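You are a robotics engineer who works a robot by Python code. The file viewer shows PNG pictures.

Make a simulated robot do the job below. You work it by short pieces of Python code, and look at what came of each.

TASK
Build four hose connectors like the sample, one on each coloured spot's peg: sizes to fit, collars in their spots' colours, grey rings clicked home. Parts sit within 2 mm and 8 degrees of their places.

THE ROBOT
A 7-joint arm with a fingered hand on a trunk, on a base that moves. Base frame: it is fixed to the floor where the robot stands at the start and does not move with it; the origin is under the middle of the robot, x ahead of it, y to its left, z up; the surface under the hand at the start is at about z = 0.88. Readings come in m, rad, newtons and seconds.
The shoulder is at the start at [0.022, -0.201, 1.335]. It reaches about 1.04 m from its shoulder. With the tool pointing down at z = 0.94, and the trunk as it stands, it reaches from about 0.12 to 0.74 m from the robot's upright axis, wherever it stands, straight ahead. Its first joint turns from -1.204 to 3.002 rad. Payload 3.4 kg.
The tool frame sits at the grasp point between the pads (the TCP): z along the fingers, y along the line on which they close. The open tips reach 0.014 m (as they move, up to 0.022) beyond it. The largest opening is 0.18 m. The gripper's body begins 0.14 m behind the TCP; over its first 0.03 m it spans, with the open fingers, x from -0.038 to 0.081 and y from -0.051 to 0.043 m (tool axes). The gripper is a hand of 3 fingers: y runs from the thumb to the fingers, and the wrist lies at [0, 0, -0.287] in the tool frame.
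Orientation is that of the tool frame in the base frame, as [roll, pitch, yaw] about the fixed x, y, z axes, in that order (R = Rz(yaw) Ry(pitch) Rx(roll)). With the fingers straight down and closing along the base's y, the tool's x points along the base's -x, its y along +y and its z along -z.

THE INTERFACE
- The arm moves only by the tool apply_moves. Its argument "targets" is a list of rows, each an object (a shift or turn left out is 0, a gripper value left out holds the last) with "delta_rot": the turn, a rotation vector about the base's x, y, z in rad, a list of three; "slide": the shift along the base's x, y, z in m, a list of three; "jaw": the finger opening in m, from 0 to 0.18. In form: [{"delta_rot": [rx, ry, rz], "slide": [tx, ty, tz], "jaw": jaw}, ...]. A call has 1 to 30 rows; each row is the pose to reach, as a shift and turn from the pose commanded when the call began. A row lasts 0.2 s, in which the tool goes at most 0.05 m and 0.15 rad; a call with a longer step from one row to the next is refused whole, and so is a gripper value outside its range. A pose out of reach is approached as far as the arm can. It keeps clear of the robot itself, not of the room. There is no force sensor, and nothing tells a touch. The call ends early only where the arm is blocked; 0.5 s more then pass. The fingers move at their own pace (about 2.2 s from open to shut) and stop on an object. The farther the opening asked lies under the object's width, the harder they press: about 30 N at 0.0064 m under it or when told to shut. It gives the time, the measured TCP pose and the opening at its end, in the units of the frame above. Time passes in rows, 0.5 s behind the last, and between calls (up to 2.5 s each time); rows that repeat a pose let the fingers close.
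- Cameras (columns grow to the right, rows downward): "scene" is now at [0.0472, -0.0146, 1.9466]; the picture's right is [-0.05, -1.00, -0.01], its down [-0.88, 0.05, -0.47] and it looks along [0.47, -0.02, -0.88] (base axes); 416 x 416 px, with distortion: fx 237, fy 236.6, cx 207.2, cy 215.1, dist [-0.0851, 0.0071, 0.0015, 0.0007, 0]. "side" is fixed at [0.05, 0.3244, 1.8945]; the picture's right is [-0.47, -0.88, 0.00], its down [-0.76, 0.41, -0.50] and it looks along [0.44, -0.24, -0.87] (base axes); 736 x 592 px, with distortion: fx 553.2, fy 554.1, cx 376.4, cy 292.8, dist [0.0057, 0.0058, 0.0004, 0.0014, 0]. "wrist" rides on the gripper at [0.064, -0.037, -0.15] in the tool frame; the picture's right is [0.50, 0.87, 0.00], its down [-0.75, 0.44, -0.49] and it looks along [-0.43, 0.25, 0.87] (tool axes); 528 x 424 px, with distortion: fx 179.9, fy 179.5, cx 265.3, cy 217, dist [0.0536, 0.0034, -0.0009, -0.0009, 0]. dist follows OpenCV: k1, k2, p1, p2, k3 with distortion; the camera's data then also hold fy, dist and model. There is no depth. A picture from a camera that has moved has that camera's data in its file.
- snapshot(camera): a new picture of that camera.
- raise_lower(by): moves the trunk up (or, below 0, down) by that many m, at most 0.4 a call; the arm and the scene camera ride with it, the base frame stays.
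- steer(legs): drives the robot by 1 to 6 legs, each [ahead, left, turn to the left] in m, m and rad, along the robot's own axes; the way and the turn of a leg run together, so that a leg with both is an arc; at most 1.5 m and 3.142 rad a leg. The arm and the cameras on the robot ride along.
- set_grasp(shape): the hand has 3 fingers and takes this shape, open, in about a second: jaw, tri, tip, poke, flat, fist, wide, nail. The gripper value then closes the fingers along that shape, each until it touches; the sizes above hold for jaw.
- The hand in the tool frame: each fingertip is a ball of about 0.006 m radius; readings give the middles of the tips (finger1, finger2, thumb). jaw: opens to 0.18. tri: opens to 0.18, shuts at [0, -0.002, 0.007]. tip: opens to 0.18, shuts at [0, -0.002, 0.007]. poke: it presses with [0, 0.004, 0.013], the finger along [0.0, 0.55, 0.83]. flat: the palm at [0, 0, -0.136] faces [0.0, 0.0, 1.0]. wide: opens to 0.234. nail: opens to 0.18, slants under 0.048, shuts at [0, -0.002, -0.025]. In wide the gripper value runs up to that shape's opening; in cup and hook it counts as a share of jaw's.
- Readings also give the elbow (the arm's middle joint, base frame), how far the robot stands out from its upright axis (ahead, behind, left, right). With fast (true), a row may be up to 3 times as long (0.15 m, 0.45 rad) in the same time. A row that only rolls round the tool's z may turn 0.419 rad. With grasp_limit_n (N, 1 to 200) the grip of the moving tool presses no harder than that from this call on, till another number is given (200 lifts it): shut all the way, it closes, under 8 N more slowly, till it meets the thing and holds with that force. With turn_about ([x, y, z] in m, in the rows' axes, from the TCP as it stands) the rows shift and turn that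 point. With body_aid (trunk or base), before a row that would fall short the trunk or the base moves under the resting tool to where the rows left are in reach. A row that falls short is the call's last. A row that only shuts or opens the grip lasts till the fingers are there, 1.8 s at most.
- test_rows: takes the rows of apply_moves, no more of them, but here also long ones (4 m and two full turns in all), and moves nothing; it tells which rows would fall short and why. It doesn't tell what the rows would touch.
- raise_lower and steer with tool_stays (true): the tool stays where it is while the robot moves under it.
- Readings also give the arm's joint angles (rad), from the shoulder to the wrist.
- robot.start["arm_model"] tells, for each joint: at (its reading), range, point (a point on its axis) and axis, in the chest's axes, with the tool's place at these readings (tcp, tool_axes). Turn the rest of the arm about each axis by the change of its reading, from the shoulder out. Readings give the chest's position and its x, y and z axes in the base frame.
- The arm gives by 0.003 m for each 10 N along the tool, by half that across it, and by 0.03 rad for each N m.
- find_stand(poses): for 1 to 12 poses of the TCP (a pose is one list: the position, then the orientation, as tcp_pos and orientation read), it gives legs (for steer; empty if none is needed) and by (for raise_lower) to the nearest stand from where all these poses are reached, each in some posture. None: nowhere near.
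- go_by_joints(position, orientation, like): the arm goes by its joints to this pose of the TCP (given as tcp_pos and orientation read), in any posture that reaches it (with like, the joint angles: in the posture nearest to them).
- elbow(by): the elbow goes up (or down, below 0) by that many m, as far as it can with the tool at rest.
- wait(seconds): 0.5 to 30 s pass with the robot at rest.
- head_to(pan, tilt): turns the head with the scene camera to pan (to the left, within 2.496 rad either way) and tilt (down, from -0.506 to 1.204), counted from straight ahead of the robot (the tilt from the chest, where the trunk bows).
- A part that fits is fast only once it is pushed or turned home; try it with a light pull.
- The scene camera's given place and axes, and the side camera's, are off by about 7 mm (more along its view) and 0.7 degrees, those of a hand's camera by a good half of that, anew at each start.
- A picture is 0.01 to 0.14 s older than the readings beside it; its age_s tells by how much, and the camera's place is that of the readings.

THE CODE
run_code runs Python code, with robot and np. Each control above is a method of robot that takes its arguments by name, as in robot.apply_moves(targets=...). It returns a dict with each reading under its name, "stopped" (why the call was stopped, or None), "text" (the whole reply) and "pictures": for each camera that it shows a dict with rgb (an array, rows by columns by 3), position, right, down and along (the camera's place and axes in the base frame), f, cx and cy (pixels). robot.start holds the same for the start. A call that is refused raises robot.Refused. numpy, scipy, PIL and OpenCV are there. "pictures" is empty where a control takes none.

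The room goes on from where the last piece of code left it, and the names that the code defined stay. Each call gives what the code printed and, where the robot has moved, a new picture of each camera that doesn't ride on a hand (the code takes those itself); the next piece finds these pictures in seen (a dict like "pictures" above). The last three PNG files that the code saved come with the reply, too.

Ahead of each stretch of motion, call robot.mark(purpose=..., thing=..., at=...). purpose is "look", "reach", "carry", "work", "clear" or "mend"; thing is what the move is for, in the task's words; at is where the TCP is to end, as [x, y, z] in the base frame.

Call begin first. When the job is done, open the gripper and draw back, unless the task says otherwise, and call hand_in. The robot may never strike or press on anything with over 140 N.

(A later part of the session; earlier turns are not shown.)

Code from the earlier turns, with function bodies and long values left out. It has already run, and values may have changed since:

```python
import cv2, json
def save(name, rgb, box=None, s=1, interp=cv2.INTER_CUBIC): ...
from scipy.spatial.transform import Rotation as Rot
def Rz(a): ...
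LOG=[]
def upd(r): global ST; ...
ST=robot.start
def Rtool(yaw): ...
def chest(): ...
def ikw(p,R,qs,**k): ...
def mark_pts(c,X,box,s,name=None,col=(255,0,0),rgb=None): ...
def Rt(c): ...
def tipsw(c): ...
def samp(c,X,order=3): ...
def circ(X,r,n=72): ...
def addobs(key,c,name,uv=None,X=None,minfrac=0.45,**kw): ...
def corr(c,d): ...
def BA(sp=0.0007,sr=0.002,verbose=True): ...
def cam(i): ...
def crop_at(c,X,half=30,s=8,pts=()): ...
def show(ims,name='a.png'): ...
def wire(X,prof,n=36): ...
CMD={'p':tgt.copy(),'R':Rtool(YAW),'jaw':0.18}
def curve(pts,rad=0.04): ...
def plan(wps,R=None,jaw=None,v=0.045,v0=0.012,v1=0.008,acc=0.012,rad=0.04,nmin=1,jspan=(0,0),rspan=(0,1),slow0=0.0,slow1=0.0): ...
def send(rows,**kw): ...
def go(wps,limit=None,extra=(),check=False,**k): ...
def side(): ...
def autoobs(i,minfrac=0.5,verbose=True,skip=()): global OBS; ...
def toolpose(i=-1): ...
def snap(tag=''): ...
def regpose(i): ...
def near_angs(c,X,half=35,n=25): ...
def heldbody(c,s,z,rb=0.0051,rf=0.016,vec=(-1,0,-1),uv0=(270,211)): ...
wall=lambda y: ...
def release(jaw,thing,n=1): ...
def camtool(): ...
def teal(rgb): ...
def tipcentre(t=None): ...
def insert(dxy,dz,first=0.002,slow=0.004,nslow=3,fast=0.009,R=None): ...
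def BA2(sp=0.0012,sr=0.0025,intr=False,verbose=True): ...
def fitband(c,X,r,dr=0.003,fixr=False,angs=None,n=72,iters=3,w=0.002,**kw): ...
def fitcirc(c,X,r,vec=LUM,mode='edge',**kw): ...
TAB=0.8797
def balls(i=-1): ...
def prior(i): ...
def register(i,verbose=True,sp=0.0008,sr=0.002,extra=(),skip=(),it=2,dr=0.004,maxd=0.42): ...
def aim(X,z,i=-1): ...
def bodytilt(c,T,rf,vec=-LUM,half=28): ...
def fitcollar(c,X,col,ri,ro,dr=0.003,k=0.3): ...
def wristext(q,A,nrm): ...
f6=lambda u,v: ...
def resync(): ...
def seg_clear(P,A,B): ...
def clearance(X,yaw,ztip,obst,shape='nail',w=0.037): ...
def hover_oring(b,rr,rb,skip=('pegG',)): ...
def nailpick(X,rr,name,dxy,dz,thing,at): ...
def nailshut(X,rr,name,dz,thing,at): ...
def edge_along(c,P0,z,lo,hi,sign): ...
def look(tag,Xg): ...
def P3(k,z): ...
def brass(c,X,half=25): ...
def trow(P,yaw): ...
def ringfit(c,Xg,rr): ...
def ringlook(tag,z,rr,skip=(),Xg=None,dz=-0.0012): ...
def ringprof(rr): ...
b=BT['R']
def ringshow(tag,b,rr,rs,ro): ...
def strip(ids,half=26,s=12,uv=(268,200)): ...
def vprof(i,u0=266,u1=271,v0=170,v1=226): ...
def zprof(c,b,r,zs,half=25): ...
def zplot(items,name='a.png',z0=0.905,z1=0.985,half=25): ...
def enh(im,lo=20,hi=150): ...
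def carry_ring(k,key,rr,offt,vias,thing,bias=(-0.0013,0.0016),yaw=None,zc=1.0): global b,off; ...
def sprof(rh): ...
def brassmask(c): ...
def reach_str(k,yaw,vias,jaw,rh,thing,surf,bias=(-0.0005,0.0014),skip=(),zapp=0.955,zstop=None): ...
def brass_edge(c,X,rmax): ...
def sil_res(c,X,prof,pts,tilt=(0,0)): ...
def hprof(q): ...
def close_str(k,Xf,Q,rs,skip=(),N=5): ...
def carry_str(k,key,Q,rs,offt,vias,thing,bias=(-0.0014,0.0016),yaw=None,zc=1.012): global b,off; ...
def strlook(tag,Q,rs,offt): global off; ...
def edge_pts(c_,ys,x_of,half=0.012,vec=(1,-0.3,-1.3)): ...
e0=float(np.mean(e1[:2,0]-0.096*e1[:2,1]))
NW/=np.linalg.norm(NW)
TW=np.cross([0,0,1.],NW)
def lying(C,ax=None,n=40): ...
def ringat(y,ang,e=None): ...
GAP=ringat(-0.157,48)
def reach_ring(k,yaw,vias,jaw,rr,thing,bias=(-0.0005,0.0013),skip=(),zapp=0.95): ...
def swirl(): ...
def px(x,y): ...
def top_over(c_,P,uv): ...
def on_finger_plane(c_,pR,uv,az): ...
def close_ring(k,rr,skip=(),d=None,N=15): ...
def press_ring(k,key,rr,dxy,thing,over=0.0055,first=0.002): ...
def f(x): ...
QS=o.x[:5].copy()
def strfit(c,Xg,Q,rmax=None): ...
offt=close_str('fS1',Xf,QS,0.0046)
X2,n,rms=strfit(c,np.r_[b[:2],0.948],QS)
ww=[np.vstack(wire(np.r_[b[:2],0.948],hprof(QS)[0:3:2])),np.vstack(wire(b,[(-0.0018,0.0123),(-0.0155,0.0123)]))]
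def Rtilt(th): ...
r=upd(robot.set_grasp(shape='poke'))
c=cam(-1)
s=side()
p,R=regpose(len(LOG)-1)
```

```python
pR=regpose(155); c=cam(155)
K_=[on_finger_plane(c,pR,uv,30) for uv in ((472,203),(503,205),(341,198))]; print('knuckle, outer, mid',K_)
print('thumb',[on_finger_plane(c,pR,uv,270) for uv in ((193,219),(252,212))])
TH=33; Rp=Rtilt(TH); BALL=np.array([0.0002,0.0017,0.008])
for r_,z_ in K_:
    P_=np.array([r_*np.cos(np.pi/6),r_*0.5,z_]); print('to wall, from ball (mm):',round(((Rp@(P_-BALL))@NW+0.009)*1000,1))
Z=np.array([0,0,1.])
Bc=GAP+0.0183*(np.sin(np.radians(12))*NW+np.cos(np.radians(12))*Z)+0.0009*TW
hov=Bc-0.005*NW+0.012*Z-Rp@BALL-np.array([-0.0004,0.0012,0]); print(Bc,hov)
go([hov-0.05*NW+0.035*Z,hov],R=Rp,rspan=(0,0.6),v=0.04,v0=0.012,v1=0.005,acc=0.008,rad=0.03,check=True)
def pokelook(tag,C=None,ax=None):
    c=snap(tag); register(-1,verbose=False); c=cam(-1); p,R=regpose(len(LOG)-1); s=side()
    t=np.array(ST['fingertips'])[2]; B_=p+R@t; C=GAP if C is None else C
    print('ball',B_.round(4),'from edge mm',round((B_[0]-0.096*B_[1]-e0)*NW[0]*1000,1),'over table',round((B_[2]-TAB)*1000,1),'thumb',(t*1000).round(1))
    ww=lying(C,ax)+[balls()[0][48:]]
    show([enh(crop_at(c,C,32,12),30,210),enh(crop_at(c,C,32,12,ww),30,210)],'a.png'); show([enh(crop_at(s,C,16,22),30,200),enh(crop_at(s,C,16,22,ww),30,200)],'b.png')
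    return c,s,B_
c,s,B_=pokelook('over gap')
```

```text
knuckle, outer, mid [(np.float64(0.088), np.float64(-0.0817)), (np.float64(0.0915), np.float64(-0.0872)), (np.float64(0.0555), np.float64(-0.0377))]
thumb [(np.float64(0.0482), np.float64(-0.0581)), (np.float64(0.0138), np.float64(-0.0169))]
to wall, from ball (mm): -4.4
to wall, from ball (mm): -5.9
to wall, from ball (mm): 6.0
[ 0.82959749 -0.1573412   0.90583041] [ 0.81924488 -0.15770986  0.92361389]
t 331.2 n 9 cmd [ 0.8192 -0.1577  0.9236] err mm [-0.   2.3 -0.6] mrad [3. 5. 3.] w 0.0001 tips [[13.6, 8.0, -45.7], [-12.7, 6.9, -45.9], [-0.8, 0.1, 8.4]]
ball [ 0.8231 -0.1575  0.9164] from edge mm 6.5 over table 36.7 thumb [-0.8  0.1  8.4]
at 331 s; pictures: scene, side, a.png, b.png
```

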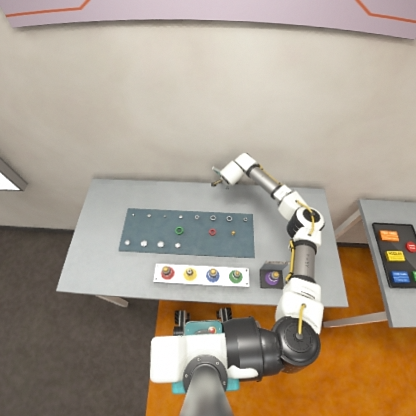

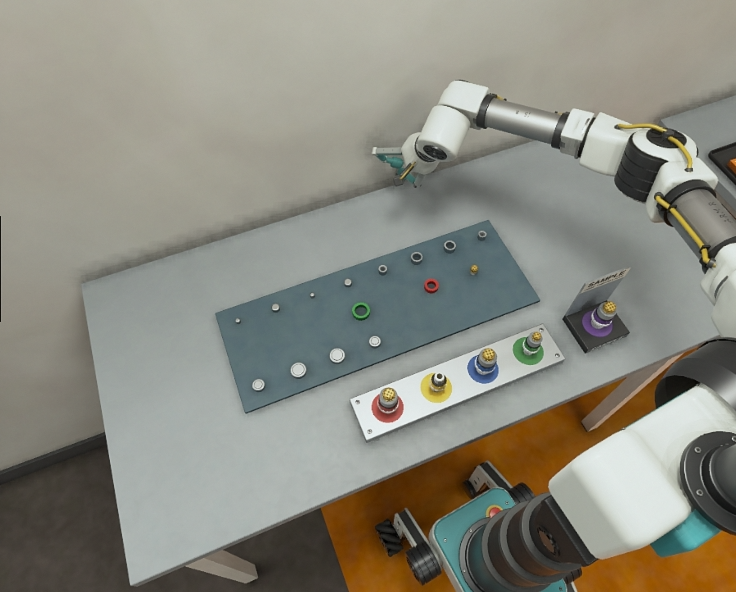

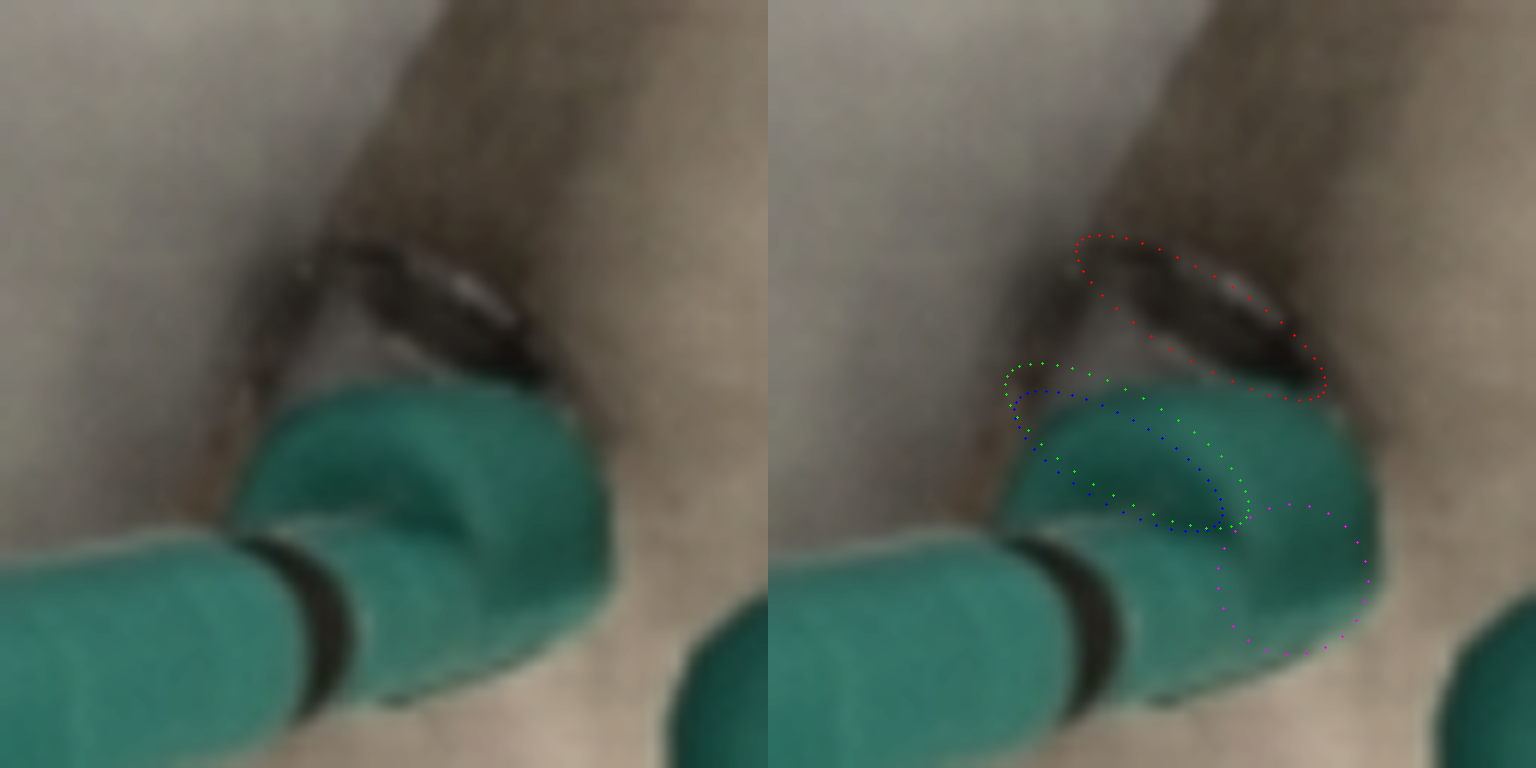

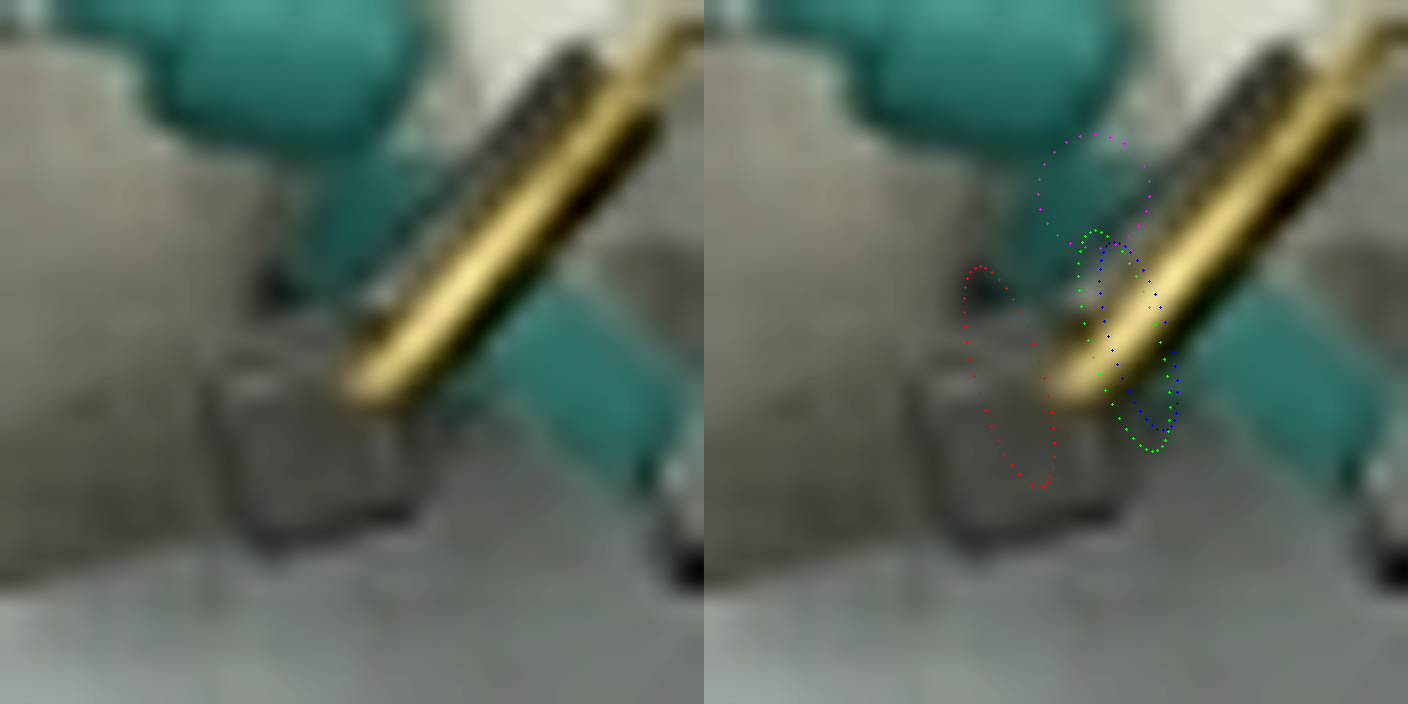

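```python
BALL=np.array([0,0.0012,0.0082])
def ballmove(ds,R=None):
    """rows that shift the thumb's ball by each of ds (from where it is commanded now)"""
    R=CMD['R'] if R is None else R; rv=Rot.from_matrix(R@CMD['R'].T).as_rotvec(); rows=[]
    for k,d in enumerate(ds):
        fr=min(1,(k+1)/max(1,len(ds)-1)); Rk=Rot.from_rotvec(rv*fr).as_matrix()@CMD['R']
        rows.append({'slide':list(map(float,np.array(d)+CMD['R']@BALL-Rk@BALL)),'delta_rot':list(map(float,rv*fr))})
    return rows
def ballnow():
    p,R=regpose(len(LOG)-1); return 0.5*(p+R@BALL)+0.5*(CMD['p']+np.array([-0.0005,0.0014,0])+CMD['R']@BALL)
def shift_px(i,j,box=(243,188,285,222)):
    a=LOG[i]['rgb'][box[1]:box[3],box[0]:box[2]].astype(np.float32); b_=LOG[j]['rgb'][box[1]:box[3],box[0]:box[2]].astype(np.float32)
    g=lambda im: np.clip((im[...,1]-im[...,0])/(im.sum(-1)+20)*8,0,1)
    M=np.eye(2,3,dtype=np.float32); cc_,M=cv2.findTransformECC(g(a),g(b_),M,cv2.MOTION_TRANSLATION); return M[:,2].round(2)
d=Bc-0.0018*Z-ballnow(); print(d)
dn=d-d[2]*Z
send(ballmove([dn*0.7+0.4*d[2]*Z,dn+0.7*d[2]*Z,dn+0.87*d[2]*Z,d],Rtilt(36)))
c,s,B_=pokelook('on ring'); print('thumb shift px',shift_px(156,157))
```

```text
[ 0.0055053  -0.0005339  -0.01327042]
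t 332.6 n 4 cmd [ 0.8244 -0.1582  0.91  ] err mm [-1.3  1.9  1. ] mrad [1. 1. 1.] w 0.0001 tips [[13.6, 8.0, -45.7], [-12.7, 6.9, -45.9], [-0.7, 3.4, 6.8]]
ball [ 0.8292 -0.1574  0.908 ] from edge mm 12.5 over table 28.3 thumb [-0.7  3.4  6.8]
thumb shift px [1.92 1.66]
at 333 s; pictures: scene, side, a.png, b.png
```

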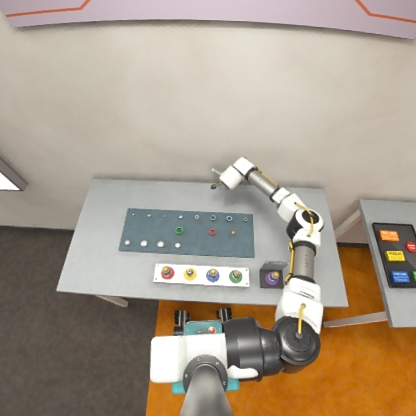

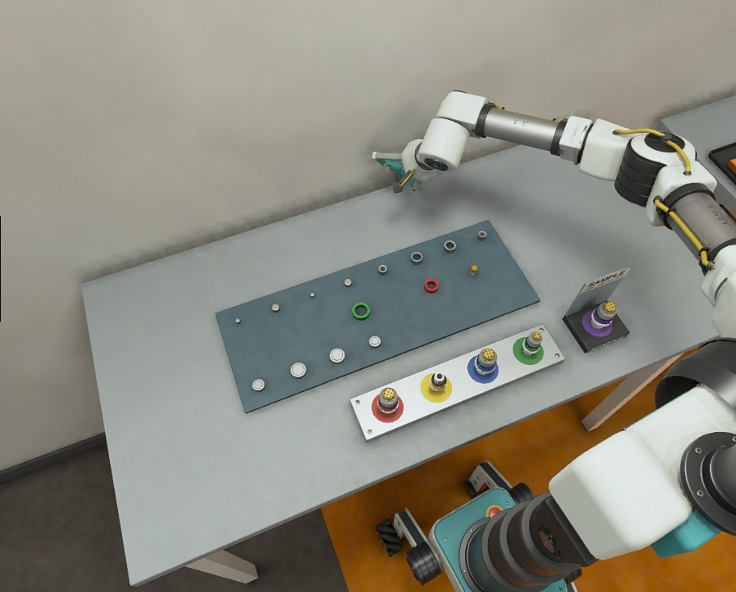

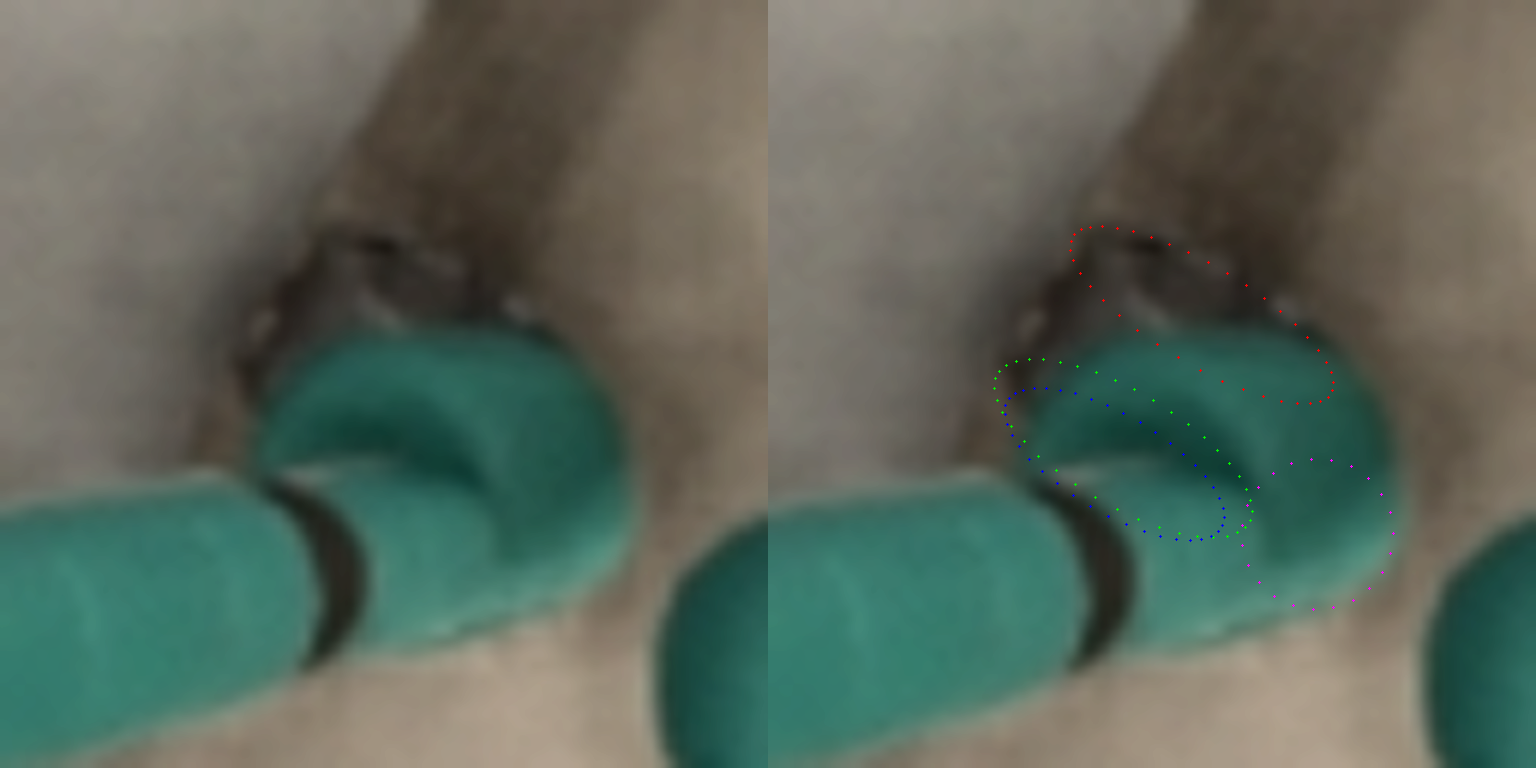

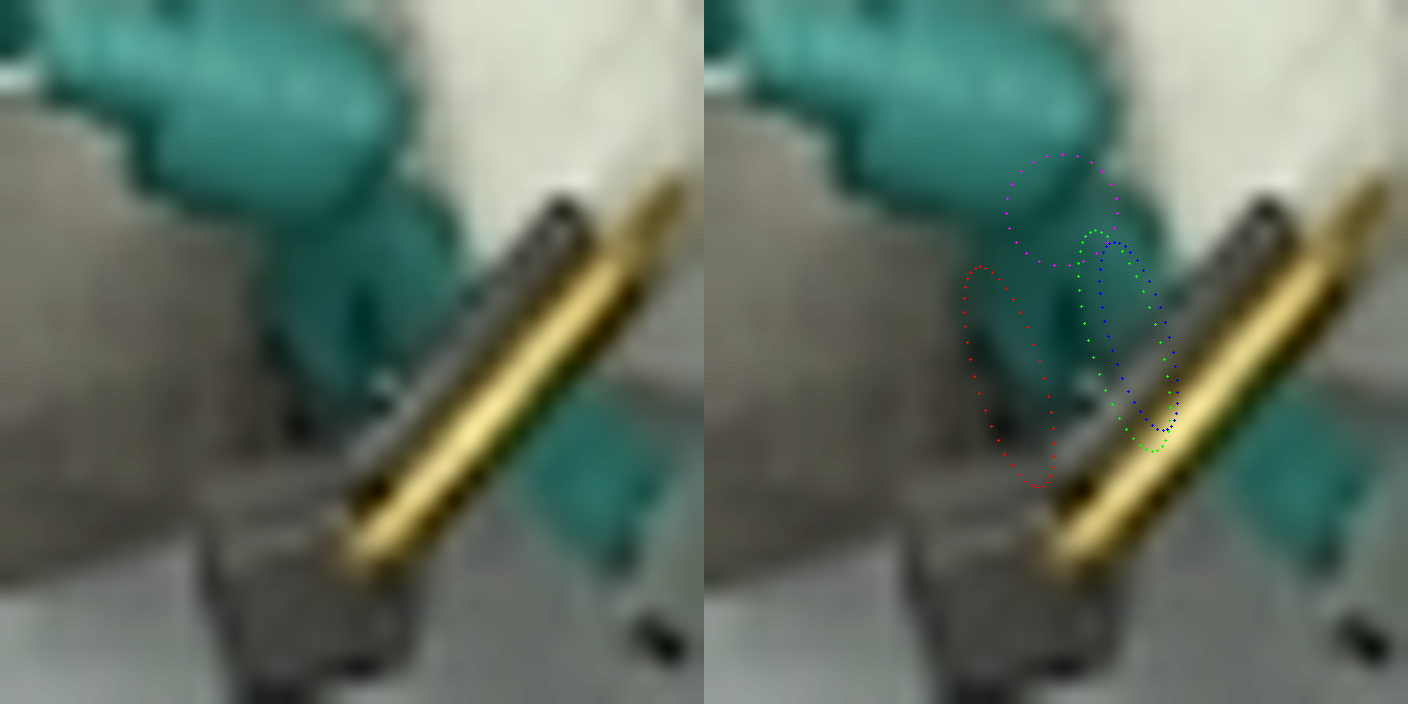

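```python
path=[(8,26.2),(2,27.8),(-5,28.0),(-13,27.3),(-21,27.3),(-28,33),(-30,42)]
send(ballmove([((x-12.5)*NW+(z-24.3)*Z)/1000 for x,z in path]))
C1=np.array([0.096*(-0.157)+e0,-0.157,TAB+0.0124])-0.008*NW
c,s,B_=pokelook('after stroke',C1)
save('c.png',c['rgb'],s=2.5)
```

```text
t 334.7 n 7 cmd [ 0.7821 -0.1542  0.9277] err mm [-0.6  2.   0.7] mrad [3. 6. 1.] w 0.0001 tips [[13.6, 8.0, -45.7], [-12.7, 6.9, -45.9], [-0.1, 0.0, 6.8]]
ball [ 0.7853 -0.1531  0.9226] from edge mm -31.6 over table 42.9 thumb [-0.1  0.   6.8]
at 335 s; pictures: scene, side, a.png, b.png, c.png
```

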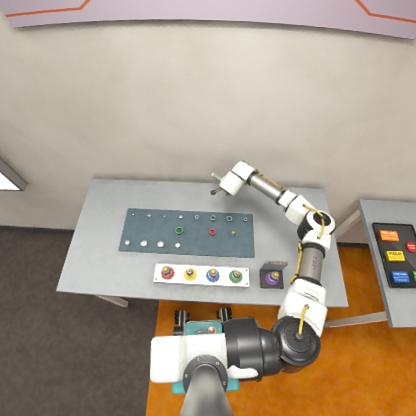

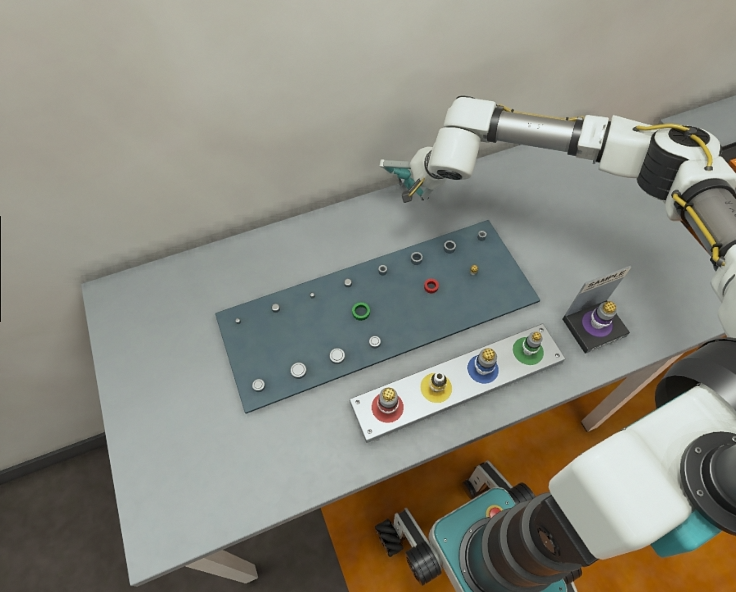

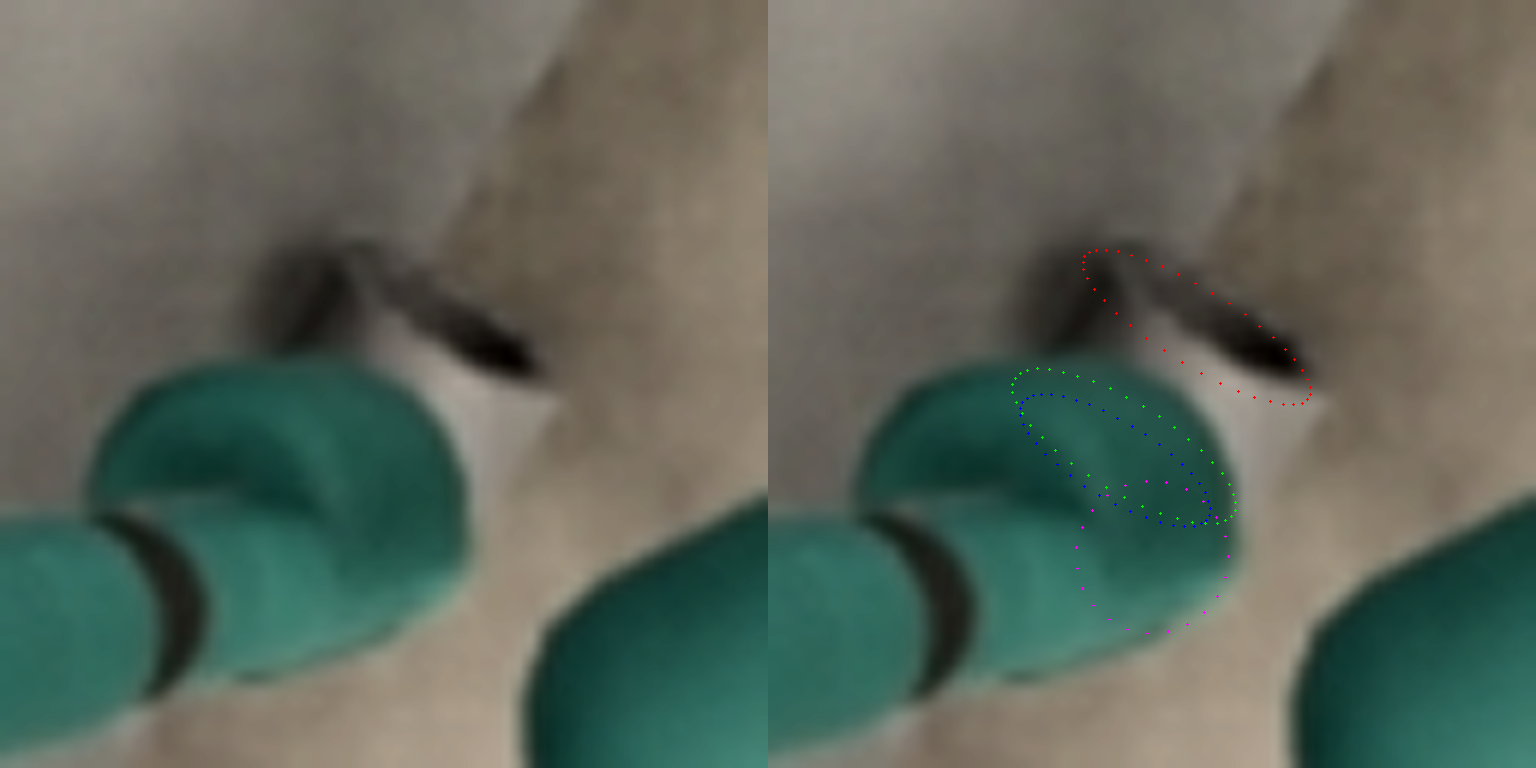

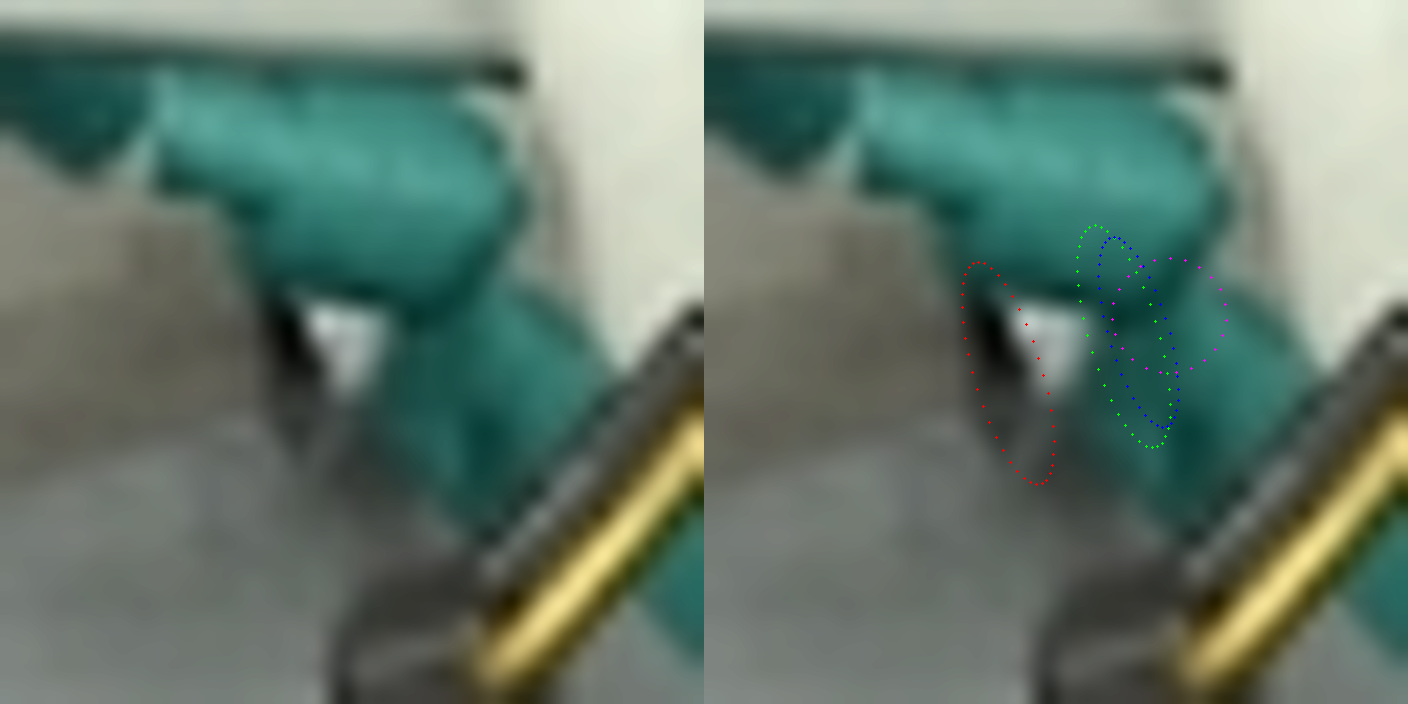

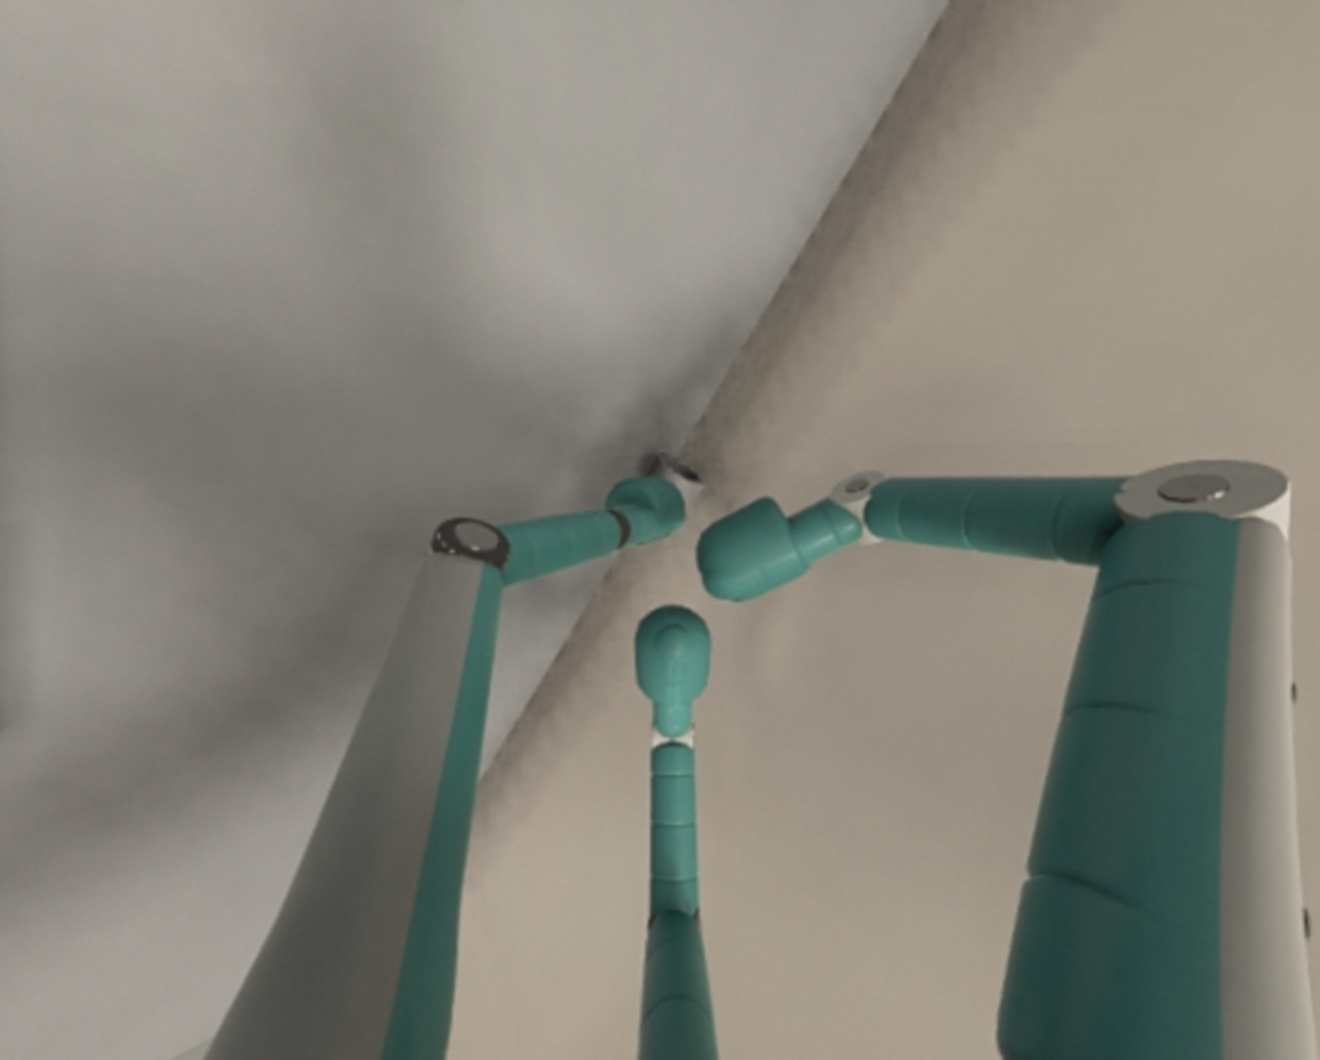

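```python
def onedge(dx,t): return np.array([0.096*(-0.157)+e0,-0.157,TAB+0.0124])+dx*NW+t*TW
def axd(a): return np.cos(np.radians(a))*TW+np.sin(np.radians(a))*NW
c=snap('rest?'); register(-1,verbose=False); c=cam(-1); print('change',np.abs(LOG[-1]['rgb'][175:200,250:290].astype(float)-LOG[-2]['rgb'][175:200,250:290]).mean())
E_=edge_pts(c,np.r_[np.arange(-0.13,-0.04,0.01)],lambda y:0.096*y+e0,vec=(0.3,0,-1)); print('edge seen off by mm',np.round((E_[:,0]-(0.096*E_[:,1]+e0))*1000,1))
show([enh(crop_at(c,onedge(-0.006,0.004),20,13,lying(onedge(dx,t),axd(a))[:1]),20,150) for dx,t,a in ((-0.006,0.001,0),(-0.0055,0.0015,5),(-0.0055,0.001,10))],'a.png')
```

```text
change 2.3423333333333334
edge seen off by mm [ 0.5  0.   0.8 -0.5  0.5  0.5  0.5  0.8  0.8]
at 335 s; pictures: a.png
```

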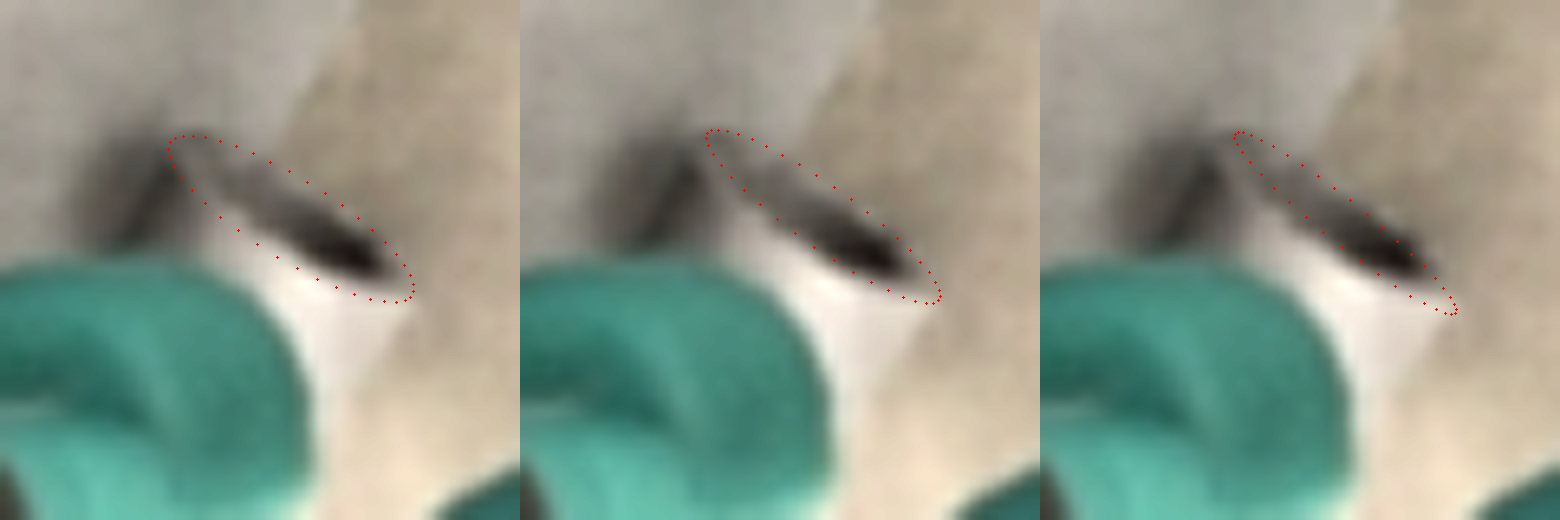

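```python
def ballcmd(): return CMD['p']+CMD['R']@BALL+np.array([-0.0008,0.0014,0.0])
print('ball cmd height',(ballcmd()[2]-TAB)*1000)
def stroke(C,ax,path,R=None):
    U=np.cross(ax,Z); U/=np.linalg.norm(U); O=np.r_[C[:2],TAB]+0.0009*ax; B0=ballcmd()
    return send(ballmove([O+(x*U+z*Z)/1000-B0 for x,z in path],R))
C1=onedge(-0.0058,0.0015); ax=axd(5); print(np.cross(ax,Z))
path=[(-8,41),(10,38),(17,32),(17.5,26.5),(15,23.6),(6,25.3),(-5,27.4),(-18,28.6),(-31,28.0),(-43,27.3),(-51,33),(-52,41)]
stroke(C1,ax,path)
C2=C1-0.031*np.cross(ax,Z)
c,s,B_=pokelook('after stroke 2',C2,ax)
```

```text
ball cmd height 42.11993636319444
[ 0.98330706 -0.18195391  0.        ]
t 337.6 n 12 cmd [ 0.7551 -0.1455  0.9266] err mm [-3.1  0.4  0.3] mrad [ 2. -1.  1.] w 0.0001 tips [[13.6, 8.0, -45.7], [-12.7, 6.9, -45.9], [-0.1, -1.0, 8.4]]
ball [ 0.7563 -0.1449  0.9193] from edge mm -61.2 over table 39.6 thumb [-0.1 -1.   8.4]
at 338 s; pictures: scene, side, a.png, b.png
```

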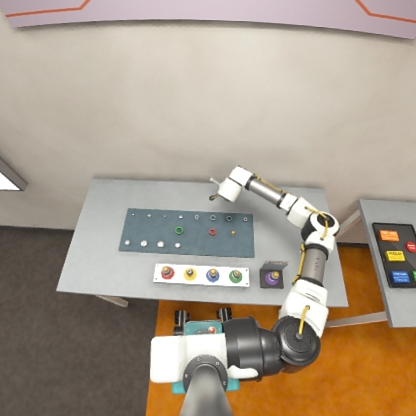

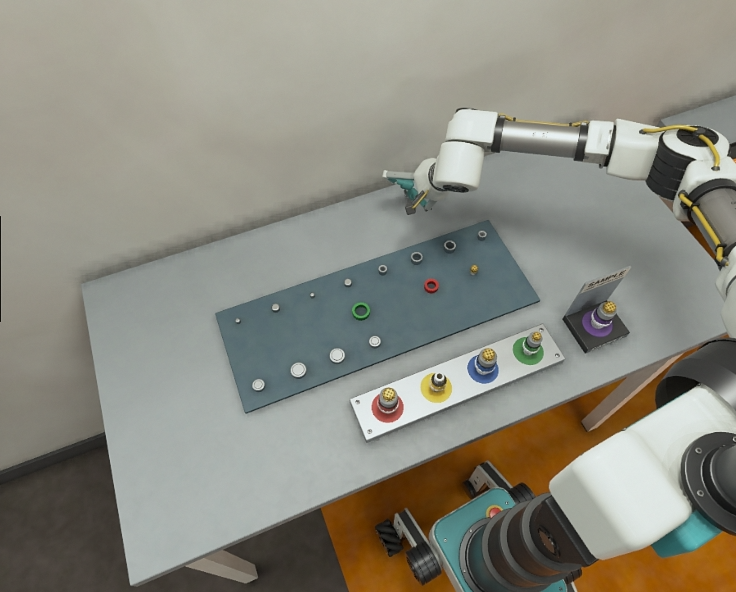

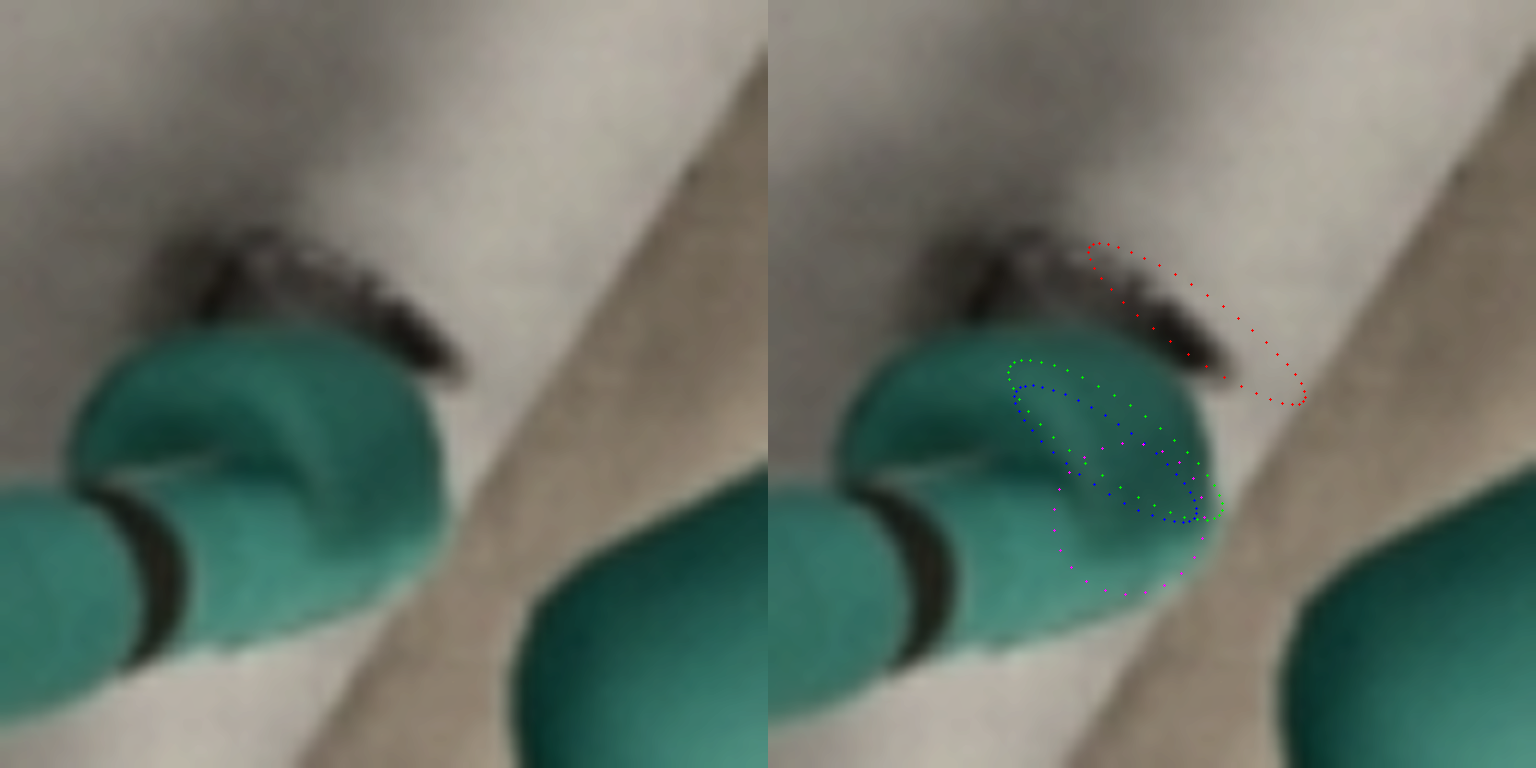

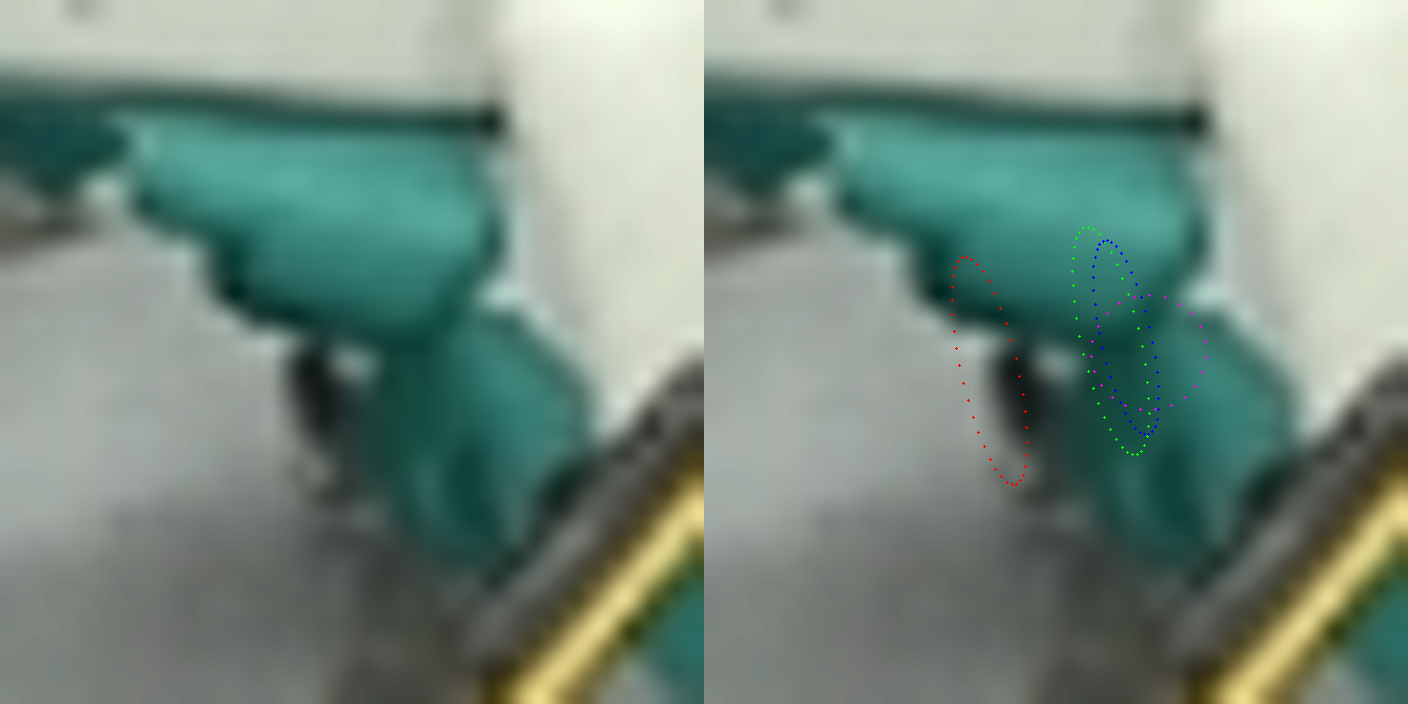

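```python
c=snap('rest? 2'); register(-1,verbose=False); c=cam(-1); print('change',np.abs(LOG[-1]['rgb'][175:200,250:290].astype(float)-LOG[-2]['rgb'][175:200,250:290]).mean())
E_=edge_pts(c,np.r_[np.arange(-0.13,-0.04,0.01)],lambda y:0.096*y+e0,vec=(0.3,0,-1)); print('edge seen off by mm',np.round((E_[:,0]-(0.096*E_[:,1]+e0))*1000,1))
show([enh(crop_at(c,onedge(-0.045,0.006),20,13,lying(onedge(dx,t),axd(a))[:1]),20,150) for dx,t,a in ((-0.045,0.003,0),(-0.045,0.003,5),(-0.045,0.003,-5))],'a.png')
```

```text
change 0.9703333333333334
edge seen off by mm [-0.5 -0.8 -0.8 -0.8 -0.8 -0.8 -1.  -0.8 -0.8]
at 338 s; pictures: a.png
```

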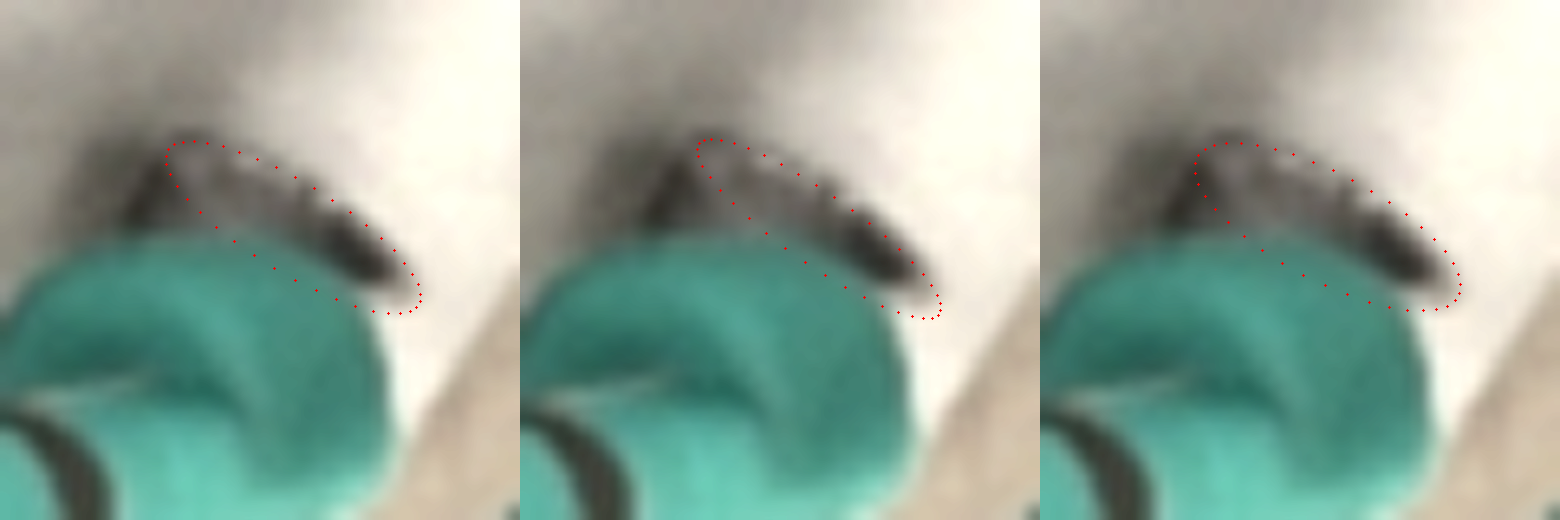

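```python
C2=onedge(-0.0445,0.0033); ax=axd(3)
path=[(2,41),(14,37),(17.5,31),(17.5,26.5),(15,23.6),(6,25.3),(-5,27.4),(-18,28.6),(-31,28.0),(-43,27.3),(-51,33),(-55,44)]
stroke(C2,ax,path)
C3=C2-0.038*np.cross(ax,Z)
go([[0.70,-0.15,0.965]],R=Rtool(np.radians(237)),v=0.02,v0=0.012,v1=0.01,check=True)
r=upd(robot.set_grasp(shape='jaw')); CMD['jaw']=0.18
c=snap('jaw again'); register(-1); c=cam(-1); s=side(); print(C3)
ww=lying(C3,ax)
show([enh(crop_at(c,C3,26,14),30,210),enh(crop_at(c,C3,26,14,ww),30,210)],'a.png'); show([enh(crop_at(s,C3,14,24),30,200),enh(crop_at(s,C3,14,24,ww),30,200)],'b.png')
```

```text
t 340.6 n 12 cmd [ 0.7134 -0.1413  0.9296] err mm [-1.4  2.5  1. ] mrad [ 2. -1.  1.] w 0.0001 tips [[13.6, 8.0, -45.7], [-12.7, 6.9, -45.9], [-0.3, 0.4, 7.3]]
t 342.4 n 6 cmd [ 0.7   -0.15   0.965] err mm [0.  2.5 0.3] mrad [1. 1. 0.] w 0.0001 tips [[13.6, 8.0, -45.7], [-12.7, 6.9, -45.9], [-0.3, 0.4, 7.3]]
reg 162 {} rms px 0.00 true-cmd [-1.   2.4  0.4] [ 0.3  0.2 -0. ]
[ 0.73506006 -0.14385666  0.8921    ]
at 343 s; pictures: scene, side, a.png, b.png
```

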